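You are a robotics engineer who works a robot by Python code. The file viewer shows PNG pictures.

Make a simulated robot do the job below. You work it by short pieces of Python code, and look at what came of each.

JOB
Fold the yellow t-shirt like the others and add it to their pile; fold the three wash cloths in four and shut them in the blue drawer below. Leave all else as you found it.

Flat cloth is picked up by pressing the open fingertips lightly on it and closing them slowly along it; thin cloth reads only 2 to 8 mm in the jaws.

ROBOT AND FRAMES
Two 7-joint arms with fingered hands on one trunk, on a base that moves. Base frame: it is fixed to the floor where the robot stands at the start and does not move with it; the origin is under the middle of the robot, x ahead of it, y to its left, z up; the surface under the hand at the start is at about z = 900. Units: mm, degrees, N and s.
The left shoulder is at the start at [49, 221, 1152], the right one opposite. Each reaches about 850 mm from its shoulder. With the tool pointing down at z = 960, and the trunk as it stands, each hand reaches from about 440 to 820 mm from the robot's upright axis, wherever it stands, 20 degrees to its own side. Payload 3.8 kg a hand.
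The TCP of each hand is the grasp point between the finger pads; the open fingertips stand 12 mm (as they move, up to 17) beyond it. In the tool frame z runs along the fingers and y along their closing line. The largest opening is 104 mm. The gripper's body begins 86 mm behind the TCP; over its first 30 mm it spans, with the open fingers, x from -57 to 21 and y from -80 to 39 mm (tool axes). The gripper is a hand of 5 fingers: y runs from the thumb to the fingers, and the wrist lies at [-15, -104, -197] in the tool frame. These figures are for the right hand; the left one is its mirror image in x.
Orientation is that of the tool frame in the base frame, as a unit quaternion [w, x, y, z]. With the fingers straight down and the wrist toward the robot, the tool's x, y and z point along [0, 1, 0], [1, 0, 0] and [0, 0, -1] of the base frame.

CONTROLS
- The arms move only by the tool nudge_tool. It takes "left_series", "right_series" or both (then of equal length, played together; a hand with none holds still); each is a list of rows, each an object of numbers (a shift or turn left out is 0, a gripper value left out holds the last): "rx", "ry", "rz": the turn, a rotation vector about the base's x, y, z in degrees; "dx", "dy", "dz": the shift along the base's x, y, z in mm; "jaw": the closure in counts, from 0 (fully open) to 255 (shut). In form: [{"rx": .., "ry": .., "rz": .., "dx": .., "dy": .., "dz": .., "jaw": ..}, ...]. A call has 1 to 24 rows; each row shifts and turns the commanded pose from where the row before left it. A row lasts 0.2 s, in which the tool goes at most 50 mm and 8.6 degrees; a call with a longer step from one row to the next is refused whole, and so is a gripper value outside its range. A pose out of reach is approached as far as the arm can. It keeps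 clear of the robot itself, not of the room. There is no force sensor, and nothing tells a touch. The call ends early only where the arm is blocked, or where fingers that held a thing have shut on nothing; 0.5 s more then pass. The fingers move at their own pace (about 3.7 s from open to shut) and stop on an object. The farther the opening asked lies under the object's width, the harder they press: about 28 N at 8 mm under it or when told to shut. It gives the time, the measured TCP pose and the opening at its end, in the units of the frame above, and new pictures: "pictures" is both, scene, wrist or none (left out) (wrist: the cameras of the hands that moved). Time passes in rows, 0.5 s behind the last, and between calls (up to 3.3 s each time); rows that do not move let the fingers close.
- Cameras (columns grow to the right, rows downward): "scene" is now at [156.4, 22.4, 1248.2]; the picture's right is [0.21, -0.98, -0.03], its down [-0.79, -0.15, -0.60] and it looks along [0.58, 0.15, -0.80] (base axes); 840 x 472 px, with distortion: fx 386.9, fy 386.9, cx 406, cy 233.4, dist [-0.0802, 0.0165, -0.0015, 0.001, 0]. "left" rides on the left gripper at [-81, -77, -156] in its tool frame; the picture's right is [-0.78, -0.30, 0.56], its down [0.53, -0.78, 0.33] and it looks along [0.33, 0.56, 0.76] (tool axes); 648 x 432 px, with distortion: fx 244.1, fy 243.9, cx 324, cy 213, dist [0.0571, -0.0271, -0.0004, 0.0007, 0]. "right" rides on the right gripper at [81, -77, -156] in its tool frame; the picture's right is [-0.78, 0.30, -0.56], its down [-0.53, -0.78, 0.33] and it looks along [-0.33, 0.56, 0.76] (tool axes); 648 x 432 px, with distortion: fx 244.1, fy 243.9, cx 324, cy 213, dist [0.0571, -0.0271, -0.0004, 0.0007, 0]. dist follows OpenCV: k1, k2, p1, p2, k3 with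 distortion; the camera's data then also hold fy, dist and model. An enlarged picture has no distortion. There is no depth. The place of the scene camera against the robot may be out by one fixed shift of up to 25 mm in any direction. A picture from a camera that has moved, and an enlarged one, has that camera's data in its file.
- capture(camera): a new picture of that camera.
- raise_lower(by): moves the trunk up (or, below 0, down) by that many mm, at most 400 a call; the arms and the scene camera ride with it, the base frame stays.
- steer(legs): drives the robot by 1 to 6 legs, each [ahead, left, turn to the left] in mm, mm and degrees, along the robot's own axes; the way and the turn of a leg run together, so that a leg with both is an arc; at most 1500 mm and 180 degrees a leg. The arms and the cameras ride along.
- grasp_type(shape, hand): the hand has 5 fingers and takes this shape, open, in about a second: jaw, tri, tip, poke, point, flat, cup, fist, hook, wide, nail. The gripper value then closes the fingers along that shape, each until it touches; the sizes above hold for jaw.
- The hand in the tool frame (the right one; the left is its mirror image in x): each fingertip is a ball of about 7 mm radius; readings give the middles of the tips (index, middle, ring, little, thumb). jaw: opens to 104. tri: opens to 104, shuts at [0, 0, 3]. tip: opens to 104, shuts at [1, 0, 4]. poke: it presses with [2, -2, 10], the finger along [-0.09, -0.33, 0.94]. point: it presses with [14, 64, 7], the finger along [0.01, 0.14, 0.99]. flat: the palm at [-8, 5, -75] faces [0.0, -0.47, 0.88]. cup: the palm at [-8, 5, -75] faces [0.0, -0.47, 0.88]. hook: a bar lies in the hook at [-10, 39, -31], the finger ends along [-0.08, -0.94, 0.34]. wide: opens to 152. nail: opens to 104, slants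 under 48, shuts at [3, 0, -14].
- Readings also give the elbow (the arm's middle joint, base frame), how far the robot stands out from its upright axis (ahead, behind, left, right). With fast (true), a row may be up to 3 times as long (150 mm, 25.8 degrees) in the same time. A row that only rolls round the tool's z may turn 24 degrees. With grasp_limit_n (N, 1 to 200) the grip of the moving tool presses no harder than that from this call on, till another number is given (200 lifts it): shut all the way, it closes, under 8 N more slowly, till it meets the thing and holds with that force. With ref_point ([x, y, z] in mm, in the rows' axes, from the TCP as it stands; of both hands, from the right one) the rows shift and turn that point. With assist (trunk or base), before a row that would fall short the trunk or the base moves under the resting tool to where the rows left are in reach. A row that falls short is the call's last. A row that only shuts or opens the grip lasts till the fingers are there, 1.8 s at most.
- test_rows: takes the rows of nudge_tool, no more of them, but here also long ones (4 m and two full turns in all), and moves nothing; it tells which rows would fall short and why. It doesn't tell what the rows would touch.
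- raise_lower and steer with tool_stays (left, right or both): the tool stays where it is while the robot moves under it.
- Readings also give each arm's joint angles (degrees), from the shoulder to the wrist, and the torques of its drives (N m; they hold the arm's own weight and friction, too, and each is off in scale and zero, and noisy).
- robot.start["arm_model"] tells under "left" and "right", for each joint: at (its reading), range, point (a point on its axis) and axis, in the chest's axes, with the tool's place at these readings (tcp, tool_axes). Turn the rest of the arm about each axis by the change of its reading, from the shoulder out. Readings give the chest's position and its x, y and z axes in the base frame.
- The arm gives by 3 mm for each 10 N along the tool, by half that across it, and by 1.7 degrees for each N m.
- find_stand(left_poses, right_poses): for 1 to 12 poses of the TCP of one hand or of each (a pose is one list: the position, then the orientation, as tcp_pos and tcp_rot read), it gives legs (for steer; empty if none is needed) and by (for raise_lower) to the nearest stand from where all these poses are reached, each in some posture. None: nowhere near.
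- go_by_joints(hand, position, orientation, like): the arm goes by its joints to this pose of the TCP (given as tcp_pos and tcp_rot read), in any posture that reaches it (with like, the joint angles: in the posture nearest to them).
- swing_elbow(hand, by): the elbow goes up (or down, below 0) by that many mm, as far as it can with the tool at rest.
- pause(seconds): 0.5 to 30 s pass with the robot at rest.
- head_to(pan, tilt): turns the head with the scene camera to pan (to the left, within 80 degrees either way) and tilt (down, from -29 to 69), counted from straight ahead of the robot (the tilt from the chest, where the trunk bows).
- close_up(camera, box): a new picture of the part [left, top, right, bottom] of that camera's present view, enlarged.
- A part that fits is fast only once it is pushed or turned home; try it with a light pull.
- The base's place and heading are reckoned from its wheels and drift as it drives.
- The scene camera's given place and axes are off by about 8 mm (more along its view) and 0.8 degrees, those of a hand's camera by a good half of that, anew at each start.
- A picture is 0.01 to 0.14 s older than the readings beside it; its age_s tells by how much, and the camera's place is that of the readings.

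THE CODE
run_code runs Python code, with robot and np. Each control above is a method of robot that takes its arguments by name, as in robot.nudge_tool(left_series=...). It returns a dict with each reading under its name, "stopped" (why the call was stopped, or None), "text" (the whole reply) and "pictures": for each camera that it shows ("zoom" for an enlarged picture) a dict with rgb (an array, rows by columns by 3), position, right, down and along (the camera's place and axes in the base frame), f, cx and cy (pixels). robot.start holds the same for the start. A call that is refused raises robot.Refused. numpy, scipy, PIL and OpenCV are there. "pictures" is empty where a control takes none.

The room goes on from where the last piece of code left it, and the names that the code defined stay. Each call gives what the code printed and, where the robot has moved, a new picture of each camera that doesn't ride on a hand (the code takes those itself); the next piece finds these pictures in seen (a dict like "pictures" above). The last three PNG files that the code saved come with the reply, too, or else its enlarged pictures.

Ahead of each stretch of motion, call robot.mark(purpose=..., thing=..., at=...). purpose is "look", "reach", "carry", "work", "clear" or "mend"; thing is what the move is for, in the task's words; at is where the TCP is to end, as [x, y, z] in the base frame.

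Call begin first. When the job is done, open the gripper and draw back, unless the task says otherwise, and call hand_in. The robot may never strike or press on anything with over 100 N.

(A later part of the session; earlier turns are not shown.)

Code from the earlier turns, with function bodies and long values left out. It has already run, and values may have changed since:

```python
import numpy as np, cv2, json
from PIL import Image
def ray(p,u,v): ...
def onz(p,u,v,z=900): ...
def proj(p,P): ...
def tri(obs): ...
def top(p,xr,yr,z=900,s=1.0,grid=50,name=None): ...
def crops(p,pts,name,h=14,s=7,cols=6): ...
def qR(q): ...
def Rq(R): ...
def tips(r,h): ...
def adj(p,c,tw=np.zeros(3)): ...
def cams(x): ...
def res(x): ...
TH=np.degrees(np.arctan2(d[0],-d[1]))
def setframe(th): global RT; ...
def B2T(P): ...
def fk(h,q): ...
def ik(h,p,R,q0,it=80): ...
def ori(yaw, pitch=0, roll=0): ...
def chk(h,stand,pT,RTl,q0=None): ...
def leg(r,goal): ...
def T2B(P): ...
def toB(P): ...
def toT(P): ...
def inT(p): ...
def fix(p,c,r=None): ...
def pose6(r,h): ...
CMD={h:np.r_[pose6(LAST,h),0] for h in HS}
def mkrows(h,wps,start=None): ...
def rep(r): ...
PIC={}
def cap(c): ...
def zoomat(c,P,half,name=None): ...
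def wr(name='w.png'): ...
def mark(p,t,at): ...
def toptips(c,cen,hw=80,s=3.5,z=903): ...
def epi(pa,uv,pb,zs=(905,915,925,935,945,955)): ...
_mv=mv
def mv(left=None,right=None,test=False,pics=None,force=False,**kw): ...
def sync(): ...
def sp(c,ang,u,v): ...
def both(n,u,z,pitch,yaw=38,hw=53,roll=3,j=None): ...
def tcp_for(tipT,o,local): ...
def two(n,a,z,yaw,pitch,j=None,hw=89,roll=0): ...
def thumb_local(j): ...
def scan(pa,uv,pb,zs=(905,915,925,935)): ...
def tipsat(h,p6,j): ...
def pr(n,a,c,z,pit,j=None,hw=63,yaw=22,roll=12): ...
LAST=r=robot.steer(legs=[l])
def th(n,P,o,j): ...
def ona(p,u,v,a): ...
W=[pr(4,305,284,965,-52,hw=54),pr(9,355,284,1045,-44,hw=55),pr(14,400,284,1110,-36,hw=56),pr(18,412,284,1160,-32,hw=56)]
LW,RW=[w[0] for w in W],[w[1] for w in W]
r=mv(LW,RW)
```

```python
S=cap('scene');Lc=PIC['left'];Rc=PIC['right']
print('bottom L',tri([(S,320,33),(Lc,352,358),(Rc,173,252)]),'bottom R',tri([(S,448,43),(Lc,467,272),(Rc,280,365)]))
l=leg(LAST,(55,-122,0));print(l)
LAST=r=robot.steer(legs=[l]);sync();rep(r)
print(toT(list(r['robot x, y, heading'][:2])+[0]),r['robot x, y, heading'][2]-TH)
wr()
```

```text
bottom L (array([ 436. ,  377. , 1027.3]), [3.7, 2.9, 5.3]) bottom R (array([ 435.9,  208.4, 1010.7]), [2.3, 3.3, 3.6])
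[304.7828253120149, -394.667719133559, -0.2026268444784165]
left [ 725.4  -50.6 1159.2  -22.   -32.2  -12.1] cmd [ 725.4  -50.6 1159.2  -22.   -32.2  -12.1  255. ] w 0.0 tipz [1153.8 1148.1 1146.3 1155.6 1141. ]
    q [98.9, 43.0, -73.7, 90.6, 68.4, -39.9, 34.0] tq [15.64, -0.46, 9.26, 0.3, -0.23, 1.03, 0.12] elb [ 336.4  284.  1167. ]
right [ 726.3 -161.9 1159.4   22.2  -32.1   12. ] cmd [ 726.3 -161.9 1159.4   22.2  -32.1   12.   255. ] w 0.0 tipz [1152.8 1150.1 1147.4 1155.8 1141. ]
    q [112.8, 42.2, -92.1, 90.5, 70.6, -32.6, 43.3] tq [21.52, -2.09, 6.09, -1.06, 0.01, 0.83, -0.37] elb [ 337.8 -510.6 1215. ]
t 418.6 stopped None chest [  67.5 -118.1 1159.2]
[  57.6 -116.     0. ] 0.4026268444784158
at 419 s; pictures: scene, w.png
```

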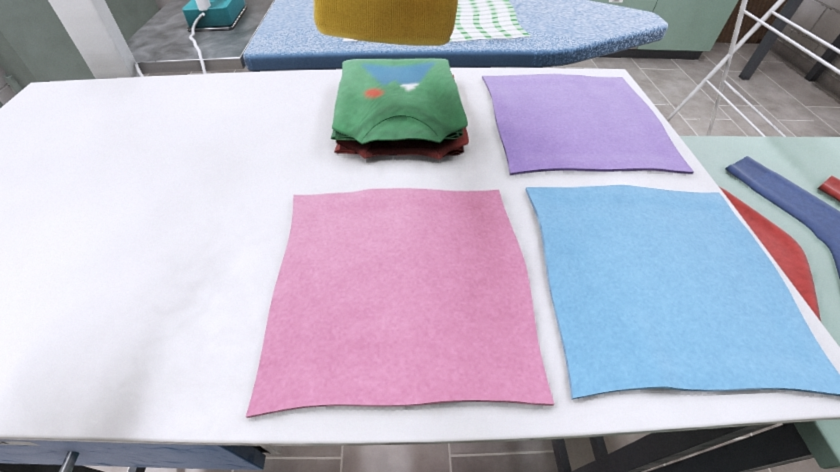

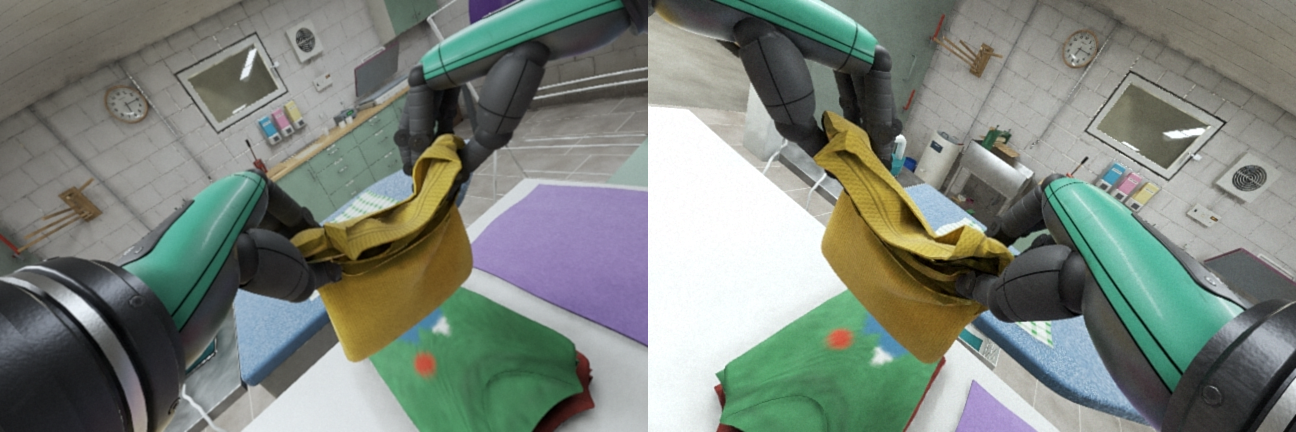

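```python
S=cap('scene');Lc=PIC['left'];Rc=PIC['right']
print('red dot',tri([(S,374,93),(Lc,425,365),(Rc,840-648,339)]))
print('white',tri([(S,408,87),(Lc,441,326),(Rc,882-648,355)]))
print('near L',tri([(S,332,138),(Rc,717-648,376)]),'near R',tri([(S,467,127),(Lc,573,343)]))
zs=zoomat('scene',np.array([750,-120,940]),90,'a.png')
top(S,(560,920),(-280,40),943,2.5,20,'t.png');
```

```text
red dot (array([749. , -78.5, 937.3]), [0.7, 2.0, 2.2])
white (array([ 771. , -129.6,  935.4]), [2.8, 3.2, 2.7])
near L (array([657.8, -26.8, 924.4]), [0.0, 0.0]) near R (array([ 664.3, -204.4,  936.9]), [1.2, 1.2])
at 420 s; pictures: a.png, t.png
```

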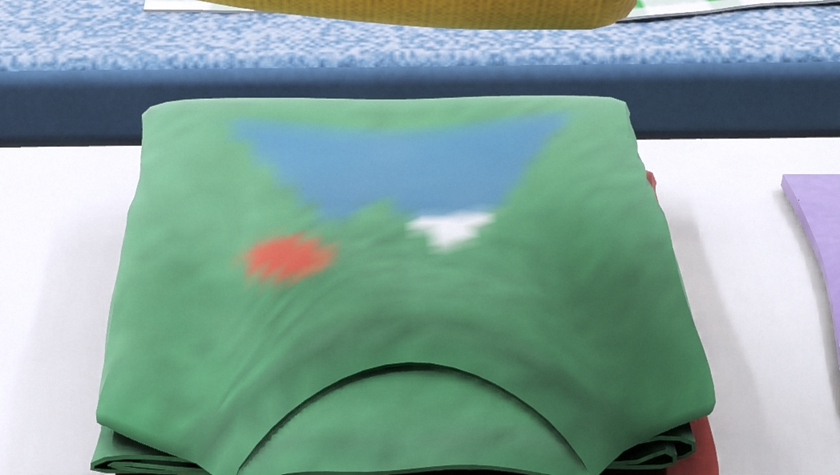

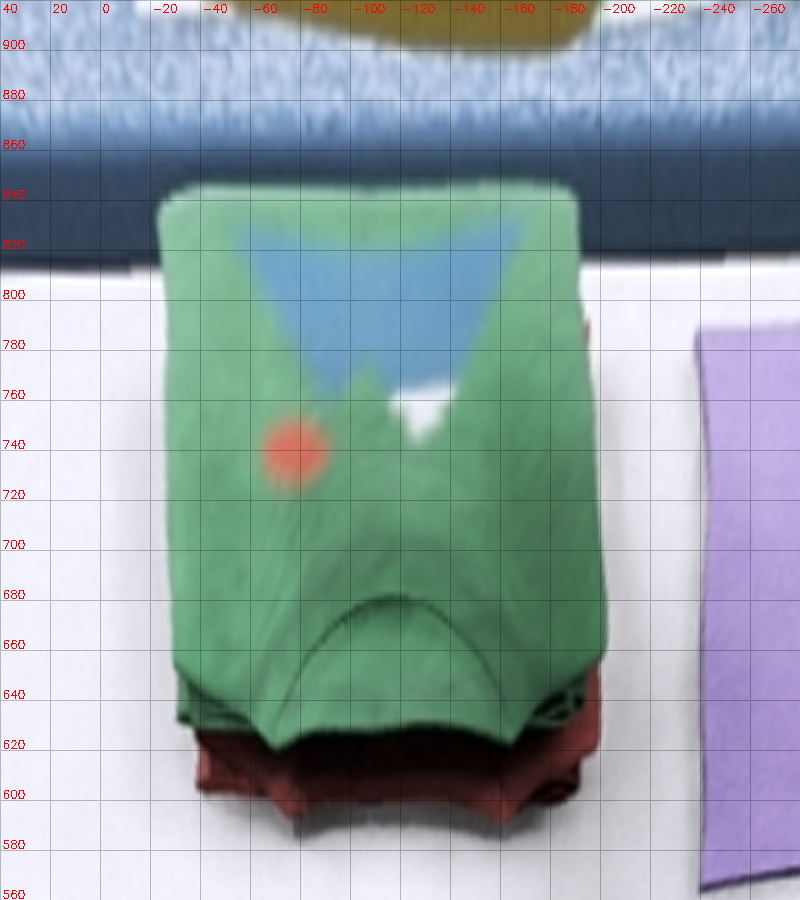

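```python
W=[pr(5,815,-119,1135,-32,hw=56),pr(9,826,-120,1088,-33,hw=56),pr(13,785,-119,1058,-39,hw=56),pr(17,738,-117,1016,-46,hw=56),pr(22,703,-115,972,-51,hw=56)]
LW,RW=[w[0] for w in W],[w[1] for w in W]
mark('carry','yellow t-shirt',LW[-1][1])
r=mv(LW,RW)
zs=zoomat('scene',np.array([740,-115,950]),100,'a.png');wr()
top(cap('scene'),(560,920),(-280,40),955,2.5,20,'t.png');
```

```text
left [702.  -58.9 972.5 -21.8 -50.9 -12.1] cmd [703. -59. 972. -22. -51. -12. 255.] w 0.0 tipz [969.5 963.9 961.  968.6 952. ]
    q [45.1, 39.0, -46.2, 100.2, 9.1, -15.2, 50.5] tq [12.25, 2.42, 7.63, 5.57, -0.16, 0.82, 0.12] elb [265.7 272.5 975. ]
right [ 702.3 -170.9  972.6   22.   -50.8   11.9] cmd [ 703. -171.  972.   22.  -51.   12.  255.] w 0.0 tipz [966.6 965.4 962.3 968.9 951.6]
    q [47.9, 41.7, -50.4, 100.7, -0.7, -15.6, 63.3] tq [18.05, -0.71, 4.89, 6.16, 0.11, 0.53, -0.35] elb [ 274.6 -514.1  987.1]
t 425.1 stopped None chest [  67.1 -117.4 1158.4]
at 425 s; pictures: scene, a.png, w.png, t.png
```

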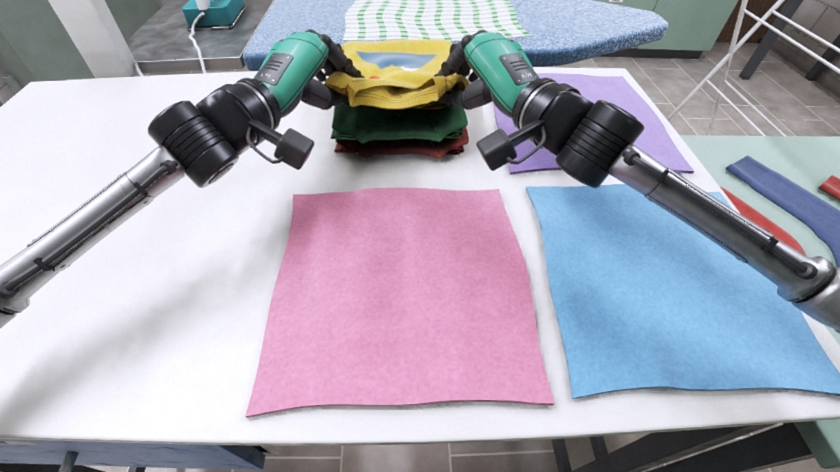

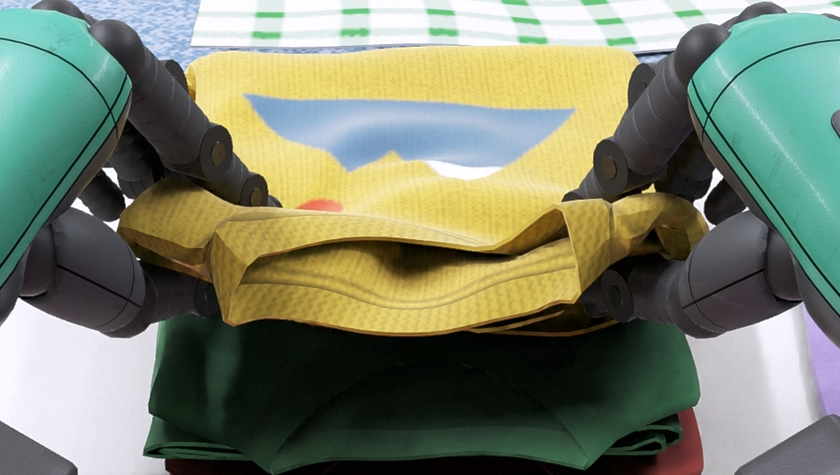

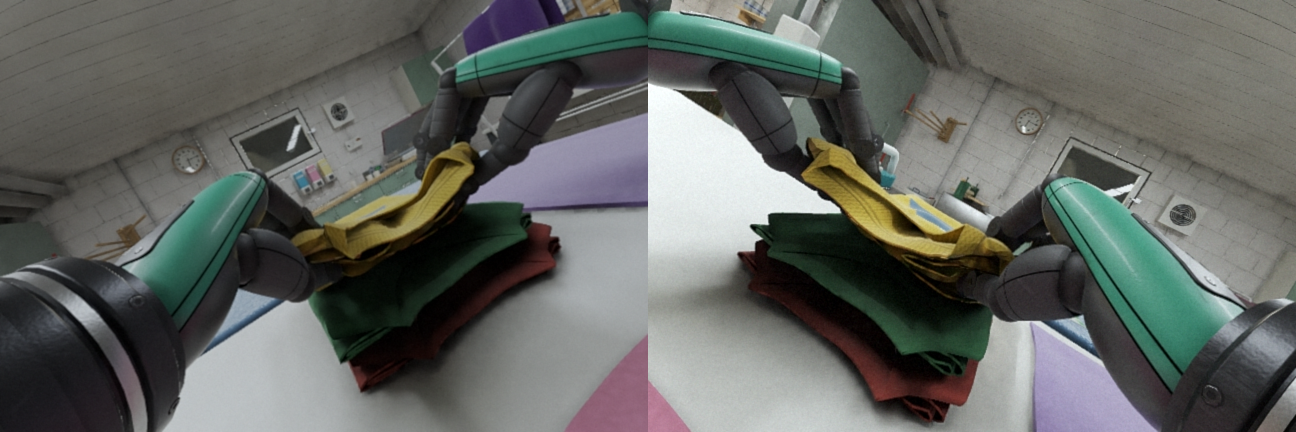

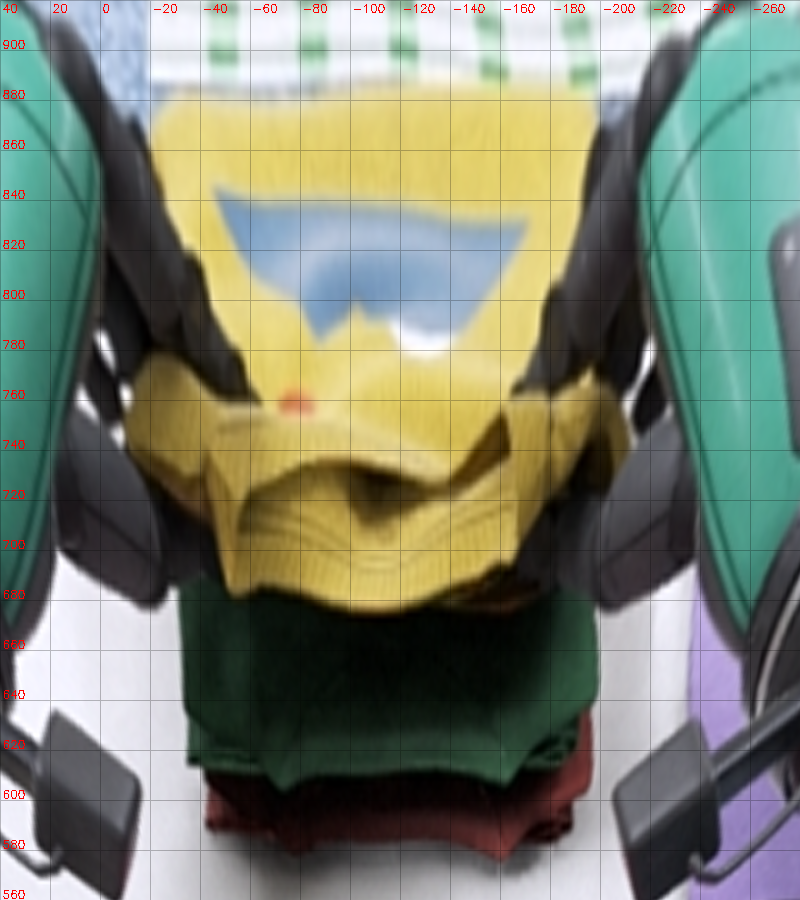

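```python
LW=[th(4,(698,-58,958),(-22,-49,-12),200),th(10,(645,-42,956),(-22,-43,-12),195),th(13,(620,-32,958),(-22,-40,-12),190),th(17,(610,-22,1010),(-22,-25,-11),170)]
RW=[th(4,(698,-172,958),(22,-49,12),200),th(10,(645,-188,956),(22,-43,12),195),th(13,(620,-198,958),(22,-40,12),190),th(17,(610,-208,1010),(22,-25,11),170)]
mark('clear','yellow t-shirt',LW[-1][1])
r=mv(LW,RW)
zs=zoomat('scene',np.array([740,-115,950]),90,'a.png')
zl=zoomat('left',np.array([730,-115,945]),130);zr=zoomat('right',np.array([730,-115,945]),130)
Image.fromarray(np.hstack([zl['rgb'],zr['rgb']])).save('c.png')
top(cap('scene'),(560,920),(-280,40),965,2.5,20,'t.png');
```

```text
left [ 628.3  -28.7 1023.6  -21.9  -25.   -11.1] cmd [ 629.5  -29.3 1023.   -22.   -25.   -11.   170. ] w 36.2 tipz [1023.8 1021.7 1022.  1031.2 1003.9]
    q [67.6, 54.1, -56.0, 115.7, 50.6, -47.5, 41.4] tq [12.34, 2.61, 8.72, 2.42, -0.41, 0.91, 0.08] elb [ 276.2  327.1 1073.1]
right [ 628.  -200.5 1023.9   22.1  -25.    10.7] cmd [ 629.5 -200.7 1023.    22.   -25.    11.   170. ] w 34.6 tipz [1024.5 1021.6 1022.9 1031.8 1003.4]
    q [77.4, 57.6, -67.5, 116.5, 50.0, -43.8, 47.8] tq [16.33, -0.82, 5.92, 2.27, -0.18, 0.85, -0.26] elb [ 282.2 -569.3 1102.9]
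t 429.3 stopped None chest [  66.6 -117.6 1160. ]
at 429 s; pictures: scene, a.png, c.png, t.png
```

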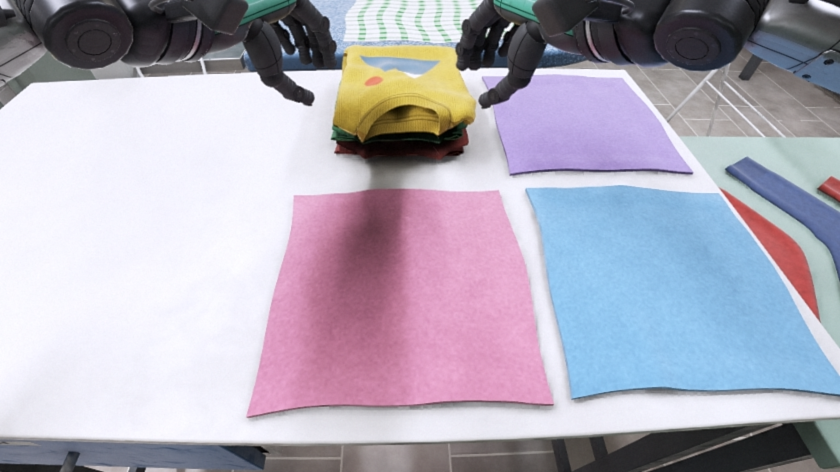

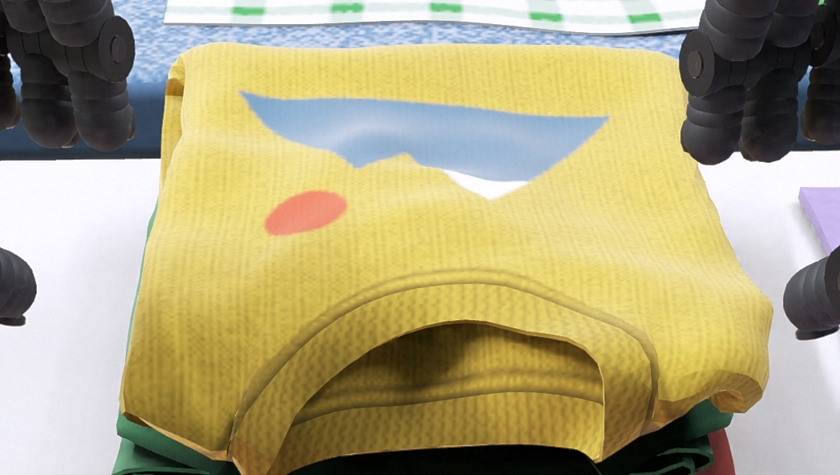

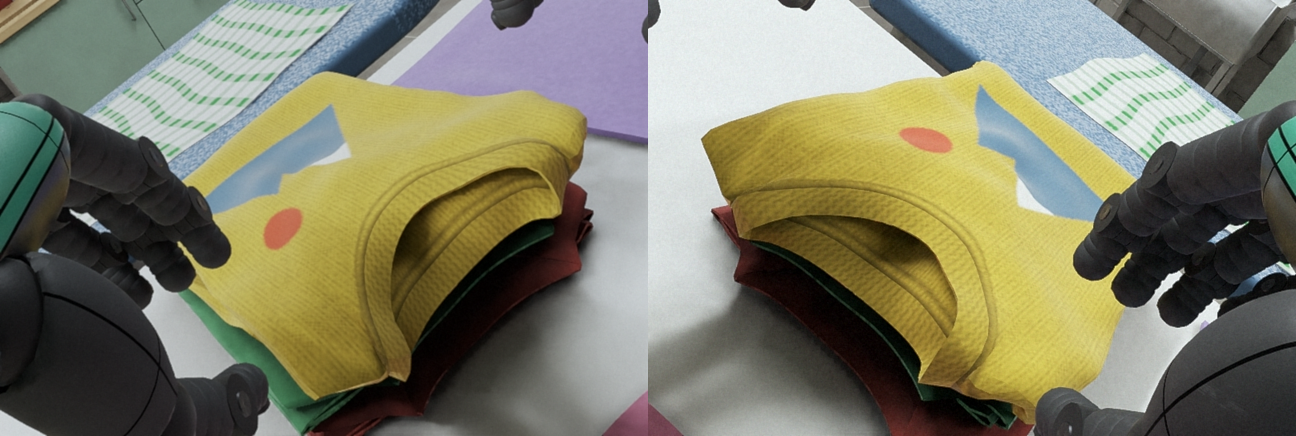

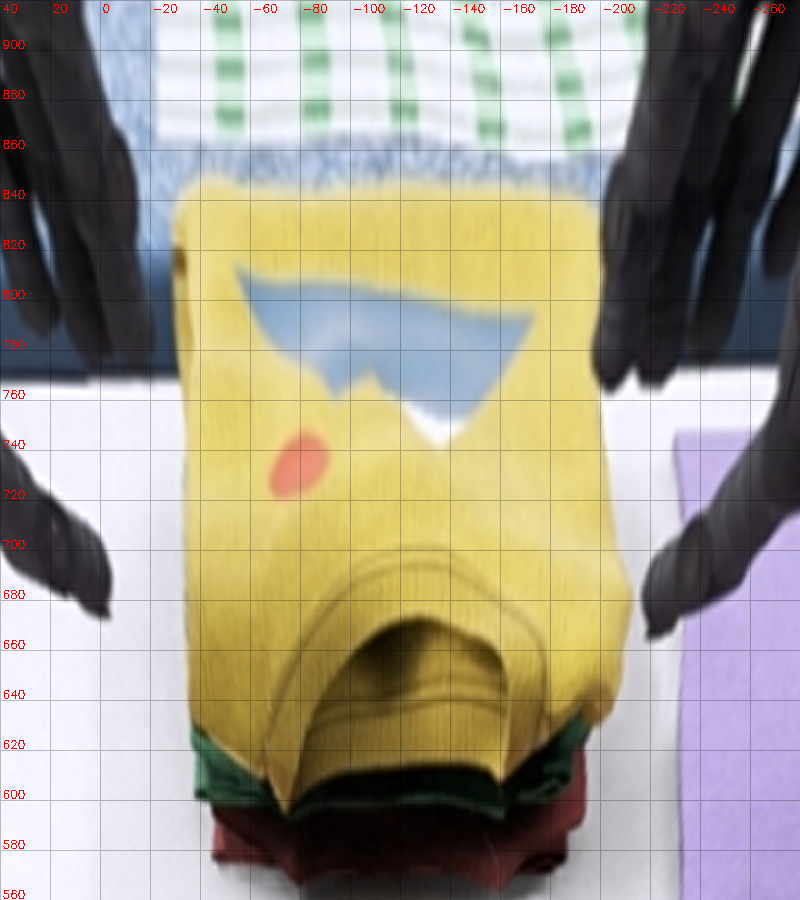

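```python
print('red',tri([(zs,306,213),(zl,284,228),(zr,926-648,140)]))
print('white tip',tri([(zs,490,199),(zl,350,156),(zr,1018-648,206)]))
print('blue L',tri([(zs,239,91),(zr,979-648,84)]),'blue R',tri([(zs,610,116),(zl,331,103)]))
print('blue notch',tri([(zs,407,153),(zl,284,174),(zr,986-648,146)]))
print('collar R',tri([(zs,596,461),(zl,558,217),(zr,921-648,383)]),'collar L',tri([(zs,258,474),(zl,402,380),(zr,741-648,237)]))
print('shoulder L',tri([(zs,123,411),(zl,315,400),(zr,702-648,140)]))
print('neck',tri([(zs,460,320),(zl,440,197),(zr,870-648,226)]))
print('far L',tri([(zs,195,47),(zr,985-648,62)]),'far R',tri([(zs,672,57),(zl,322,73)]))
```

```text
red (array([707.1, -83.3, 978.9]), [1.1, 1.6, 2.0])
white tip (array([ 718. , -135.6,  977.8]), [1.2, 0.7, 1.4])
blue L (array([788.8, -56.5, 976.6]), [1.1, 1.1]) blue R (array([ 790.1, -174.9,  966.9]), [0.4, 0.4])
blue notch (array([ 726.7, -106.6,  987.4]), [4.6, 2.3, 2.5])
collar R (array([ 630.2, -164. ,  949.7]), [1.8, 1.7, 2.3]) collar L (array([628.3, -71.5, 944.1]), [1.8, 2.1, 1.0])
shoulder L (array([631. , -38.1, 964.6]), [0.9, 1.5, 1.6])
neck (array([ 631.3, -122.3,  993.7]), [4.5, 3.2, 2.7])
far L (array([815.8, -40.5, 977.6]), [0.3, 0.3]) far R (array([ 829.8, -197.9,  967.5]), [0.0, 0.0])
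at 429 s; pictures: none, as the robot has not moved
```

```python
mark('work','yellow t-shirt',[680,-80,900])
LAST=r=robot.grasp_type(shape='flat',hand='left');print(r['left_fingertips'],r['left_gripper_width'])
o=(-35,-23,0)
F=np.array(r['left_fingertips']);print((F@ori(*o).T).round(1))
```

```text
[[-10.8, 91.3, -20.0], [10.8, 103.3, -16.9], [31.9, 91.2, -16.7], [53.3, 72.2, -31.9], [-46.6, 54.1, -47.1]] 96.1
[[ 56.2 -52.6  54.1]
 [ 78.7 -41.9  55.9]
 [ 81.7 -18.3  51. ]
 [ 74.8  12.7  57.6]
 [ -1.  -56.2  64.5]]
at 430 s; pictures: scene
```

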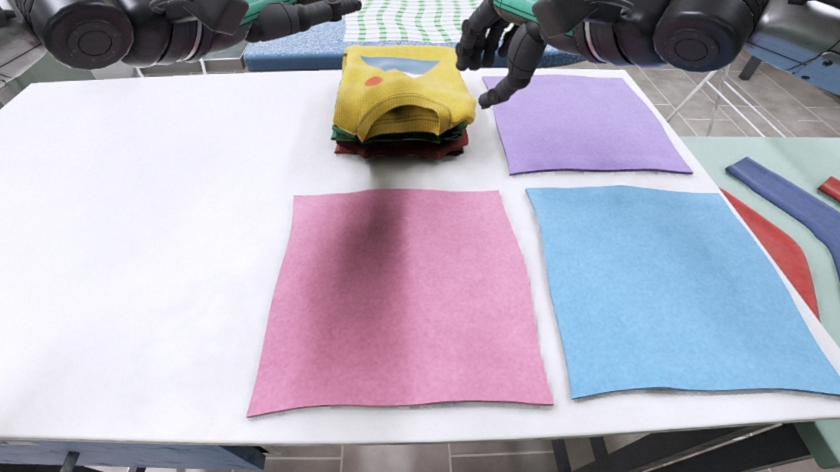

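```python
LW=[(6,[690,-90,965,-35,-24,0]),(11,[690,-90,910]),(14,[]),(19,[670,-70,985,-35,-24,0])]
RW=[(7,[640,-250,1040,15,-5,5,150])]
r=mv(LW,RW)
zs=zoomat('scene',np.array([740,-115,950]),90,'a.png')
zr=zoomat('right',np.array([730,-115,955]),130,'c.png')
```

```text
left [668.7 -68.8 986.2 -34.6 -24.   -0.3] cmd [670. -70. 985. -35. -24.   0. 170.] w 0.0 tipz [1041.6 1039.9 1040.6 1042.1 1046.4]
    q [72.3, 43.2, -63.8, 102.9, 50.3, -44.4, 26.7] tq [14.3, 0.59, 8.86, 2.59, -0.17, 1.09, 0.07] elb [ 317.3  286.2 1065.8]
right [ 638.5 -249.4 1040.2   15.3   -4.9    4.7] cmd [ 640. -250. 1040.   15.   -5.    5.  150.] w 42.7 tipz [1032.4 1030.7 1033.8 1044.9 1028.4]
    q [89.3, 50.4, -67.8, 104.0, 66.5, -70.3, 39.5] tq [19.24, -1.83, 5.83, 1.48, -0.12, 0.6, -0.25] elb [ 316.2 -543.8 1133.9]
t 434.4 stopped None chest [  67.  -117.1 1158.3]
at 434 s; pictures: scene, a.png, c.png
```

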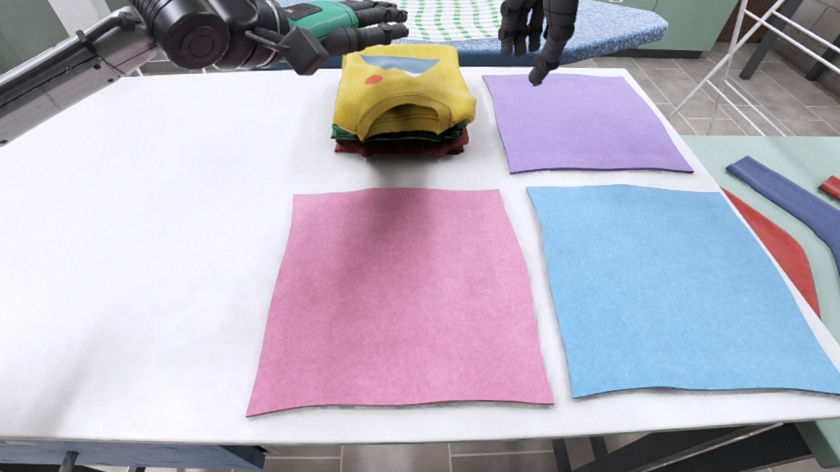

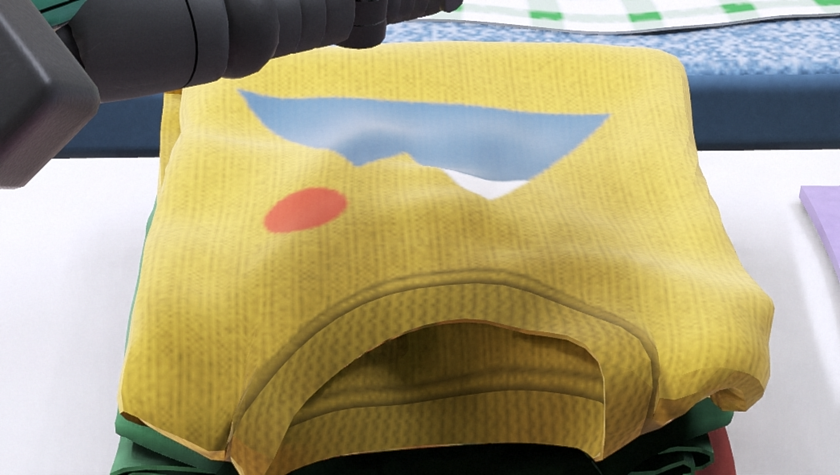

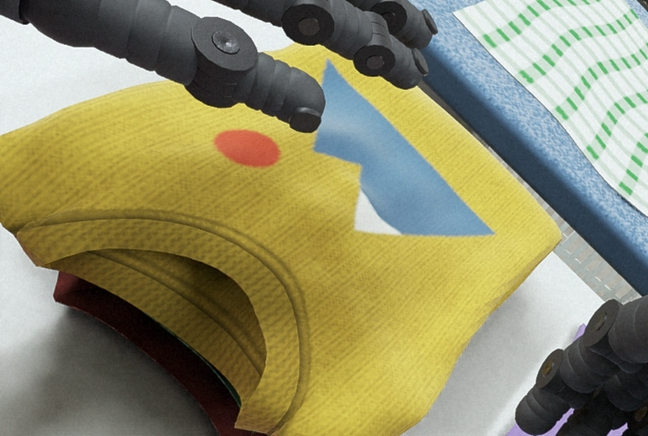

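```python
S=cap('scene')
top(S,(270,920),(-580,60),904,1.5,50,'t.png')
for n,c in (('pink',((294,195),(499,190),(553,403),(247,415))),('blue',((527,188),(722,192),(573,397))),('purple',((483,76),(625,77),(693,172),(510,174)))):
    print(n,[onz(S,*uv,904)[:2].round().tolist() for uv in c])
print('table',[onz(S,*uv,901)[:2].round().tolist() for uv in ((100,438),(400,434),(800,420),(626,69),(30,82))])
zoomat('scene',np.array([340,-230,903]),60,'a.png')
q0=LAST['left_joint angles']
for st in ((-140,-122,0),(-180,-100,0)):
  for yaw in (0,-15):
    for a in (255,155,55):
        o=(yaw,-70,0);P=tcp_for((a,255,838),o,(10,39,-31))
        q,e,PT=chk('left',st,P[:3],ori(*o),q0);print(st,yaw,a,np.round(q),round(e,1),'elb',PT[3].round(),'wr',PT[5].round())
```

```text
pink [[571.0, 12.0], [578.0, -237.0], [328.0, -243.0], [319.0, 5.0]]
blue [[582.0, -272.0], [576.0, -525.0], [332.0, -261.0]]
purple [[860.0, -256.0], [866.0, -508.0], [614.0, -504.0], [608.0, -256.0]]
table [[298.0, 124.0], [307.0, -118.0], [306.0, -451.0], [902.0, -525.0], [883.0, 578.0]]
(-140, -122, 0) 0 255 [ -25.   60.  -23.  100. -110.  -67.  158.] 0.0 elb [-152.  347. 1006.] wr [ 50. 260. 760.]
(-140, -122, 0) 0 155 [-13.  77. -61. 105. -99. -95. 154.] 0.2 elb [-109.  378. 1062.] wr [-50. 260. 760.]
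(-140, -122, 0) 0 55 [  -9.   78.  -80.  104. -103. -111.  152.] 0.0 elb [-113.  379. 1065.] wr [-150.  260.  760.]
(-140, -122, 0) -15 255 [-20.   8.  29.  93. -33.  56.  54.] 0.0 elb [-202.  155.  886.] wr [ 58. 313. 760.]
(-140, -122, 0) -15 155 [ -19.   79.  -52.   99. -112.  -90.  167.] 0.2 elb [-109.  382. 1075.] wr [-42. 313. 760.]
(-140, -122, 0) -15 55 [  -5.   81.  -84.   99. -113. -108.  160.] 0.0 elb [-104.  383. 1080.] wr [-142.  313.  760.]
(-180, -100, 0) 0 255 [ -20.   48.  -17.   98. -119.  -54.  159.] 0.0 elb [-200.  334.  961.] wr [ 50. 260. 760.]
(-180, -100, 0) 0 155 [ -19.   71.  -46.  106. -102.  -84.  151.] 0.0 elb [-163.  391. 1041.] wr [-50. 260. 760.]
(-180, -100, 0) 0 55 [ -13.   76.  -70.  107. -103. -103.  149.] 0.0 elb [-156.  398. 1059.] wr [-150.  260.  760.]
(-180, -100, 0) -15 255 [-16.  11.  22.  92. -30.  50.  50.] 0.1 elb [-222.  187.  880.] wr [ 58. 313. 760.]
(-180, -100, 0) -15 155 [ -33.   69.  -25.  100. -120.  -75.  169.] 0.1 elb [-187.  389. 1046.] wr [-42. 313. 760.]
(-180, -100, 0) -15 55 [ -13.   80.  -69.  102. -113.  -99.  160.] 0.0 elb [-148.  404. 1076.] wr [-142.  313.  760.]
at 434 s; pictures: t.png, a.png
```

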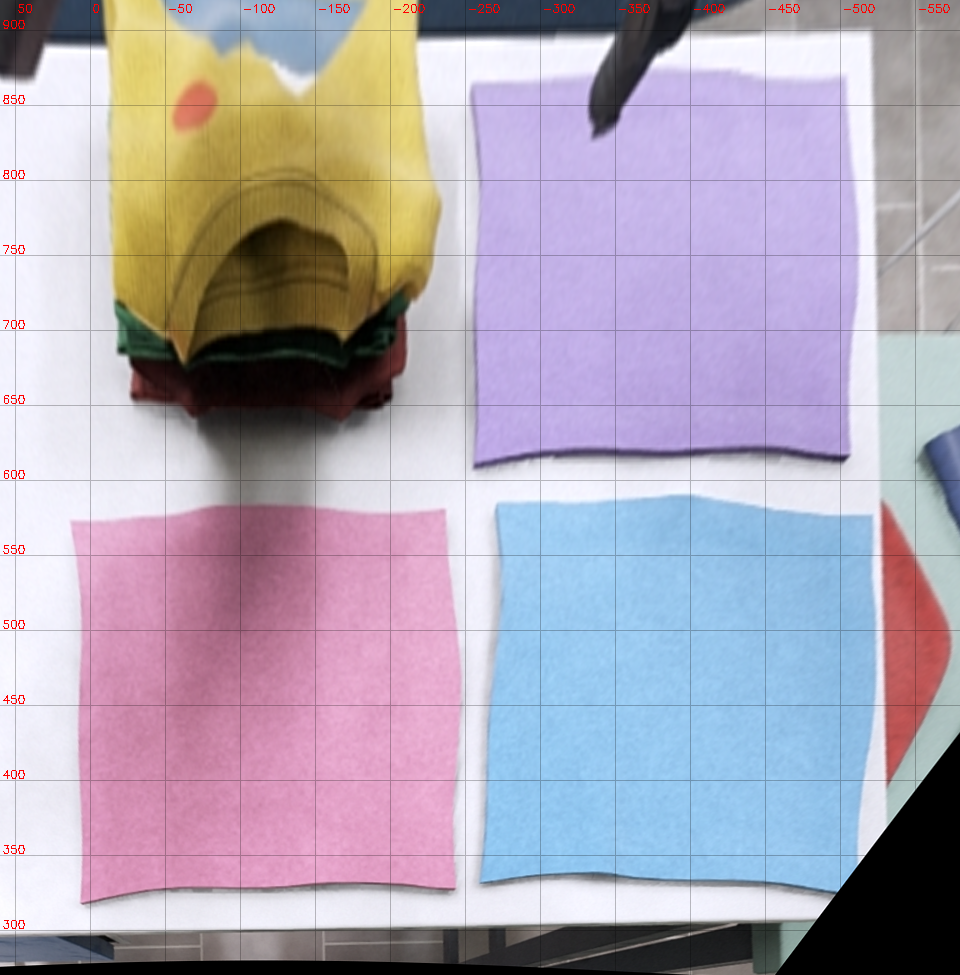

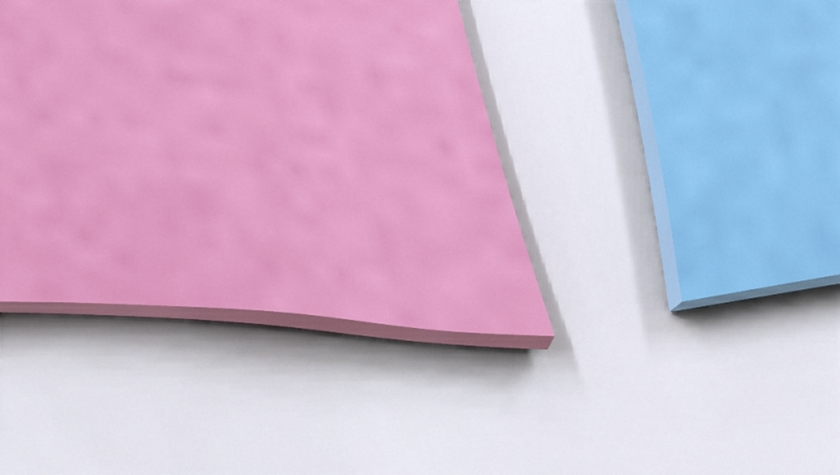

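```python
mark('reach','blue drawer',[275,250,800])
l=leg(LAST,(-165,-105,0));print(l)
LAST=r=robot.steer(legs=[l]);sync()
LAST=r=robot.grasp_type(shape='hook',hand='left');sync();print(r['left_fingertips'],r['left_gripper_width']);rep(r)
print(toT(list(r['robot x, y, heading'][:2])+[0]),r['robot x, y, heading'][2]-TH)
S=cap('scene');Image.fromarray(S['rgb']).save('s.png')
print(proj(S,np.array([260,255,838])))
```

```text
[-222.47904039392645, 11.771507865482874, -0.4026268444784158]
[[-7.9, 34.3, -14.7], [10.4, 39.4, -7.7], [27.5, 32.5, -14.8], [48.1, 25.2, -29.6], [-48.8, 49.0, -41.8]] 40.0
left [450.6 -62.1 985.5 -35.1 -24.   -0.2] cmd [450.6 -62.1 985.5 -35.1 -24.   -0.2 170. ] w 40.0 tipz [1005.9 1001.5 1005.2 1015.6 1036.8]
    q [72.3, 43.2, -63.8, 102.8, 50.3, -44.4, 26.7] tq [13.93, 0.88, 8.76, 2.92, -0.24, 1.07, 0.11] elb [ 101.6  295.8 1066. ]
right [ 418.9 -242.3 1040.2   14.9   -4.9    4.7] cmd [ 418.9 -242.3 1040.2   14.9   -4.9    4.7  150. ] w 42.7 tipz [1032.4 1030.7 1033.8 1044.9 1028.4]
    q [89.3, 50.4, -67.8, 104.0, 66.4, -70.4, 39.5] tq [18.96, -1.88, 5.96, 1.29, -0.13, 0.67, -0.27] elb [  94.5 -534.7 1133.9]
t 437.6 stopped None chest [-151.7 -105.9 1158.5]
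[-161.6 -106.6    0. ] -0.09737315552158421
[105.9 289.5]
at 438 s; pictures: scene, s.png
```

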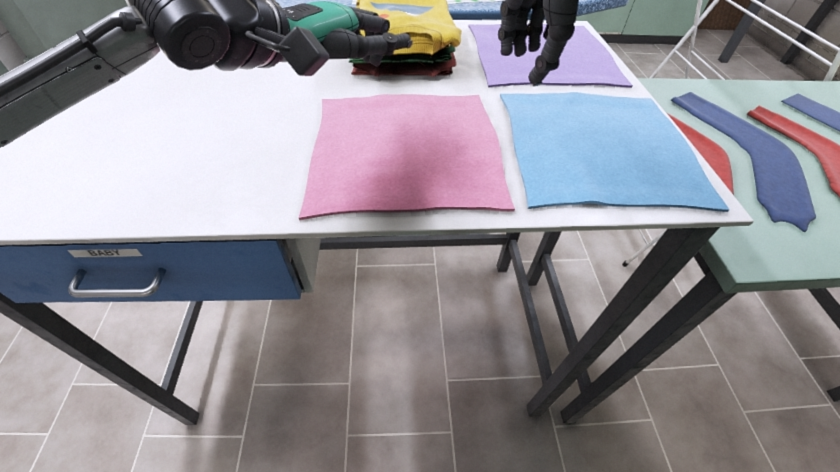

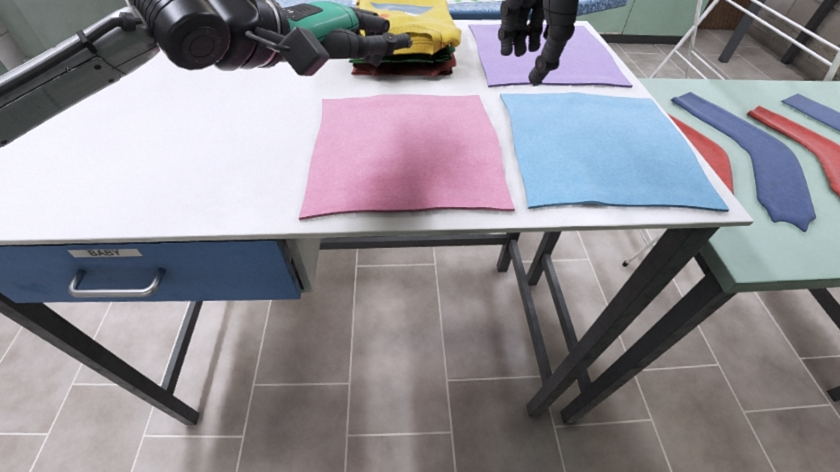

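```python
zs=zoomat('scene',np.array([270,250,845]),75,'a.png')
print('edge',[onz(S,*uv,901)[:2].round(1).tolist() for uv in ((10,240),(150,237),(280,233),(500,229),(740,222))])
q0=LAST['left_joint angles'];st=(-161.6,-106.6,0)
for pit in (-35,-45,-55):
  for yaw in (0,):
    q=q0
    for P in ((330,100,1000),(230,230,900),(260,255,838),(160,255,838),(100,255,838),(40,255,838)):
        q,e,PT=chk('left',st,P,ori(yaw,pit,0),q);print(pit,yaw,P,np.round(q),round(e,1),'elb',PT[3].round(),'wr',PT[5].round())
```

```text
edge [[287.8, 352.8], [291.3, 176.7], [295.8, 25.7], [298.8, -220.8], [306.1, -515.0]]
-35 0 (330, 100, 1000) [ 49.  75. -51. 141.  10. -64.  76.] 15.1 elb [ -34.  391. 1091.] wr [ 148.  116. 1104.]
-35 0 (230, 230, 900) [ 44. 112. -85. 141. -53. -41. 136.] 15.5 elb [-158.  397. 1218.] wr [ 37. 262. 990.]
-35 0 (260, 255, 838) [ 43. 101. -86. 130. -52. -44. 134.] 0.1 elb [-126.  407. 1174.] wr [ 61. 270. 940.]
-35 0 (160, 255, 838) [ 36. 112. -98. 139. -71. -55. 145.] 0.0 elb [-154.  397. 1221.] wr [-39. 270. 940.]
-35 0 (100, 255, 838) [  31.  115. -106.  141.  -83.  -63.  150.] 1.1 elb [-160.  391. 1239.] wr [-99. 271. 938.]
-35 0 (40, 255, 838) [  26.  116. -115.  141.  -94.  -73.  153.] 0.2 elb [-158.  388. 1247.] wr [-159.  270.  940.]
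-45 0 (330, 100, 1000) [ 37.  75. -49. 141. -15. -61.  87.] 19.9 elb [ -48.  391. 1076.] wr [ 135.  117. 1057.]
-45 0 (230, 230, 900) [ 17. 110. -68. 141. -62. -62. 143.] 2.6 elb [-114.  399. 1224.] wr [ 17. 247. 963.]
-45 0 (260, 255, 838) [ 16.  97. -67. 127. -66. -58. 144.] 0.2 elb [-102.  408. 1163.] wr [ 47. 270. 904.]
-45 0 (160, 255, 838) [  8. 105. -78. 134. -78. -75. 150.] 0.0 elb [-106.  404. 1200.] wr [-53. 270. 904.]
-45 0 (100, 255, 838) [  2. 106. -85. 135. -85. -84. 151.] 0.1 elb [-105.  403. 1205.] wr [-113.  270.  904.]
-45 0 (40, 255, 838) [ -3. 105. -93. 134. -93. -94. 151.] 0.1 elb [-106.  404. 1197.] wr [-173.  270.  904.]
-55 0 (330, 100, 1000) [ 25.  74. -46. 141. -38. -61.  97.] 10.4 elb [ -63.  389. 1060.] wr [ 116.  116. 1018.]
-55 0 (230, 230, 900) [  4. 104. -61. 137. -71. -75. 145.] 0.0 elb [ -95.  404. 1197.] wr [  8. 245. 928.]
-55 0 (260, 255, 838) [  3.  91. -58. 121. -76. -68. 148.] 0.2 elb [ -98.  407. 1132.] wr [ 38. 270. 866.]
-55 0 (160, 255, 838) [ -6.  98. -67. 127. -84. -86. 150.] 0.0 elb [ -98.  407. 1163.] wr [-62. 270. 866.]
-55 0 (100, 255, 838) [-11.  99. -74. 128. -90. -96. 150.] 0.1 elb [-100.  407. 1164.] wr [-122.  270.  866.]
-55 0 (40, 255, 838) [ -16.   97.  -80.  127.  -97. -105.  149.] 0.1 elb [-105.  408. 1155.] wr [-181.  270.  866.]
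at 438 s; pictures: a.png
```

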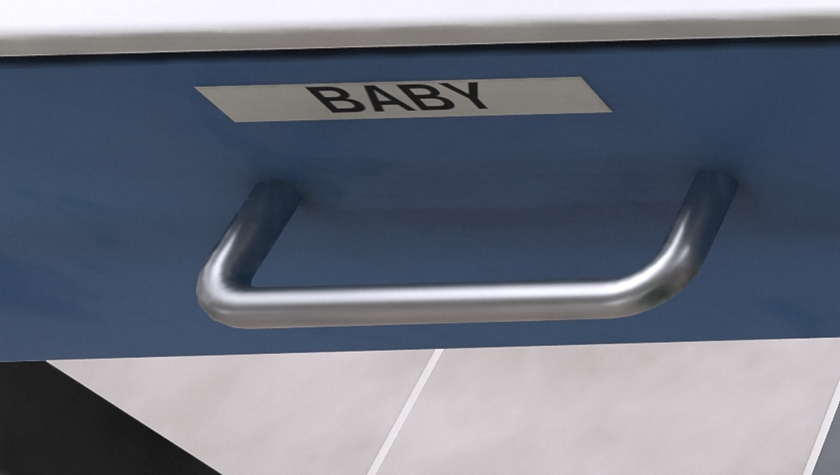

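```python
print([onz(zs,*uv,838).round(1).tolist() for uv in ((278,190),(717,178),(260,308),(430,303),(600,300))])
LAST=r=robot.grasp_type(shape='jaw',hand='left');sync();CMD['left'][6]=0;print(r['left_gripper_width'])
o=(0,-50,0)
PRE=tcp_for((256,240,838),o,(0,0,32))
LW=[(6,[395,130,990,-22,-32,0,75]),(12,[290,255,955,-6,-44,0,150]),(15,[232,256,905,-2,-49,0,175]),(19,PRE+[178])]
print(PRE)
if mv(LW,test=True):
    r=mv(LW)
    zl=zoomat('left',np.array([262,245,840]),110,'a.png');zs=zoomat('scene',np.array([270,250,845]),75,'b.png')
```

```text
[[288.2, 302.3, 838.0], [290.6, 193.5, 838.0], [254.1, 287.5, 838.0], [255.0, 247.5, 838.0], [255.4, 207.1, 838.0]]
98.0
[np.float64(231.4865778201927), np.float64(240.0), np.float64(858.5692035099693), 0, -50, 0]
step 44 mm 3.7 deg; every row is in reach
left [231.3 240.5 858.3   0.1 -50.2  -0.1] cmd [231.5 240.  858.6   0.  -50.    0.  178. ] w 33.5 tipz [866.6 866.1 868.2 878.8 831.2]
    q [67.9, 100.0, -121.2, 131.1, -75.3, -60.6, 142.2] tq [2.44, 5.12, 4.6, 3.36, -0.45, -0.75, 0.11] elb [-142.3  407.2 1153.1]
right [ 419.  -242.2 1040.1   14.9   -4.9    4.7] cmd [ 419.  -242.3 1040.1   14.9   -4.9    4.7  150. ] w 42.7 tipz [1032.3 1030.6 1033.7 1044.8 1028.3]
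    q [89.3, 50.4, -67.9, 104.0, 66.4, -70.3, 39.5] tq [18.93, -1.5, 5.67, 1.0, -0.1, 0.59, -0.3] elb [  94.5 -534.7 1133.9]
t 442.7 stopped None chest [-151.7 -105.9 1158.8]
at 443 s; pictures: scene, a.png, b.png
```

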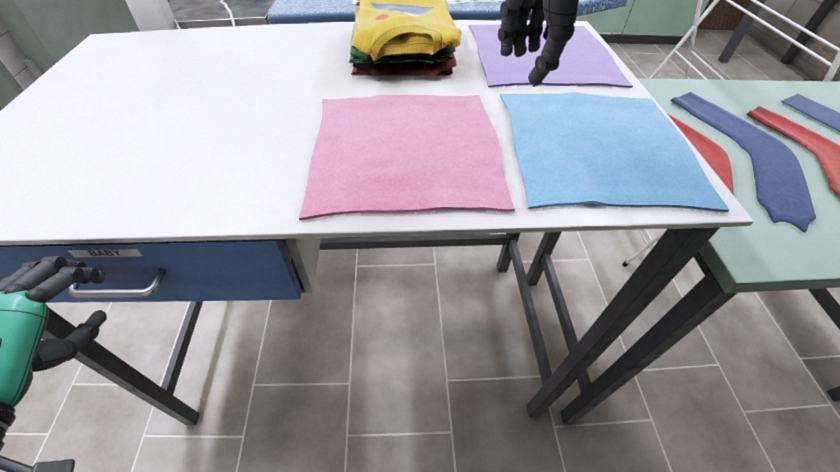

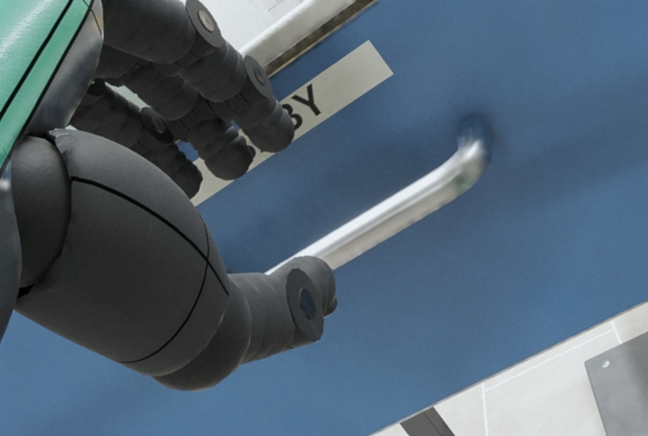

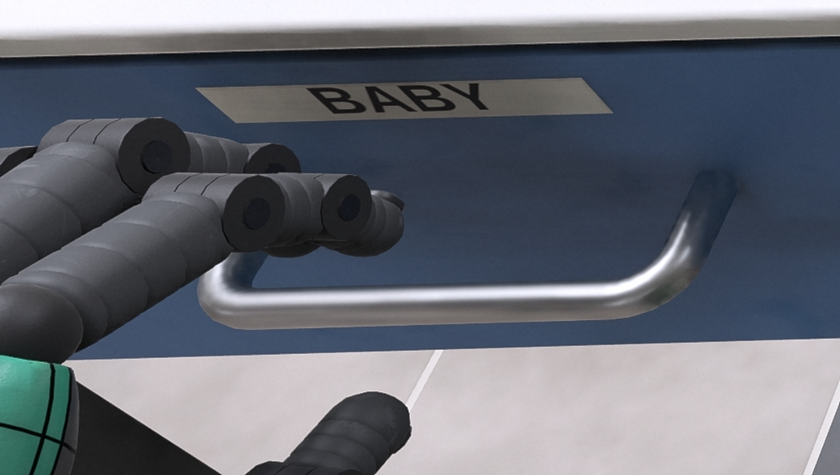

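```python
def plane(p,u1,u2):
    o,w1=ray(p,*u1);_,w2=ray(p,*u2);n=np.cross(w1,w2);n/=np.linalg.norm(n);return n,n@o
n1,d1=plane(zl,(330,252),(440,189));n2,d2=plane(zs,(280,309),(600,301))
for b in (220,240,260):
    print(b,np.linalg.solve([[n1[0],n1[2]],[n2[0],n2[2]]],[d1-n1[1]*b,d2-n2[1]*b]).round(1))
print('foot R',tri([(zl,474,128),(zs,717,180)]),'label',tri([(zl,394,74),(zs,612,113)]))
print(toT(tips(LAST,'left')).round(1)); print([proj(zs,t).round() for t in toT(tips(LAST,'left'))])
```

```text
220 [258.8 832. ]
240 [258.5 832. ]
260 [258.1 832.1]
foot R (array([292.8, 195.9, 833.6]), [0.9, 0.9]) label (array([292.6, 206.9, 863. ]), [0.5, 0.5])
[[248.8 234.7 873.6]
 [249.3 251.8 873.1]
 [245.9 267.3 875.2]
 [238.6 283.9 885.8]
 [218.4 240.9 838.2]]
[array([376., 245.]), array([302., 244.]), array([217., 253.]), array([ 84., 256.]), array([378., 443.])]
at 443 s; pictures: none, as the robot has not moved
```

```python
r=mv([(5,[263,240,829.5,0,-50,0,185]),(9,[263,240,829.5,0,-50,0,240]),(10,[263,240,829.5,0,-50,0,255]),(11,[])],quiet=True);print(r['left_gripper_width'],r['left_fingertips'])
mark('work','blue drawer',[53,236,829.5])
PULL=[(4,[250,239.8,829.5]),(20,[53,236.3,829.5])]
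print(mv(PULL,test=True))
r=mv([(4,[250,239.8,829.5]),(12,[150,238,829.5])]);print(r['left_fingertips'])
```

```text
7.0 [[-0.8, 4.5, 1.1], [11.1, 3.5, 1.1], [26.5, 5.6, -0.4], [42.6, 8.9, -11.8], [0.5, -5.8, 0.2]]
step 17 mm 0.0 deg; every row is in reach
True
left [157.9 239.5 825.5  -0.2 -50.2  -0. ] cmd [150.  238.  829.5   0.  -50.    0.  255. ] w 4.9 tipz [820.6 821.8 822.5 831.5 813.1]
    q [57.4, 98.7, -127.4, 129.9, -86.1, -74.3, 145.7] tq [1.39, 9.61, 3.68, 7.0, -2.26, -3.37, 0.42] elb [-139.9  406.9 1152.9]
right [ 421.2 -241.  1038.7   14.9   -4.7    4.7] cmd [ 419.  -242.3 1040.1   14.9   -4.9    4.7  150. ] w 42.7 tipz [1030.8 1029.1 1032.1 1043.2 1027. ]
    q [89.2, 50.4, -67.9, 104.0, 66.4, -70.3, 39.5] tq [18.96, -1.76, 5.83, 1.51, -0.15, 0.61, -0.27] elb [  94.5 -534.7 1133.9]
t 449.6 stopped None chest [-149.1 -104.9 1158.4]
RESYNC left
[[-8.4, 4.3, 1.9], [10.0, 4.9, 0.7], [28.0, 4.6, -0.8], [42.8, 7.2, -11.7], [-1.0, -6.0, 1.3]]
at 450 s; pictures: scene
```

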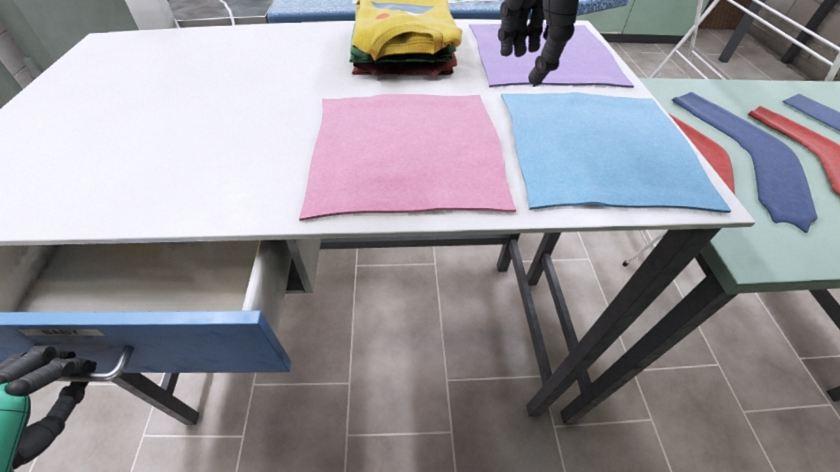

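```python
CMD['left'][:6]=[150,238,829.5,0,-50,0]
r=_mv([(3,[140,237.8,829.5])],pics=None);print(r['left_fingertips'])
```

```text
left [147.9 239.5 825.4  -0.2 -50.4   0. ] cmd [140.  237.8 829.5   0.  -50.    0.  255. ] w 4.9 tipz [820.5 821.7 822.5 831.4 812.9]
    q [56.3, 99.2, -128.2, 130.2, -87.5, -75.6, 146.0] tq [1.38, 9.54, 3.35, 6.79, -2.22, -3.77, 0.45] elb [-142.3  407.3 1155.1]
right [ 421.1 -241.2 1038.6   14.9   -4.7    4.7] cmd [ 419.  -242.3 1040.1   14.9   -4.9    4.7  150. ] w 42.7 tipz [1030.7 1029.  1032.  1043.1 1026.9]
    q [89.3, 50.4, -67.9, 104.0, 66.4, -70.3, 39.5] tq [19.22, -1.82, 5.61, 1.39, -0.14, 0.65, -0.28] elb [  94.5 -534.7 1133.9]
t 450.5 stopped None chest [-149.1 -105.  1158.4]
[[-8.4, 4.3, 1.9], [10.0, 4.9, 0.7], [28.0, 4.6, -0.8], [42.8, 7.2, -11.7], [-1.0, -6.0, 1.3]]
at 451 s; pictures: scene
```

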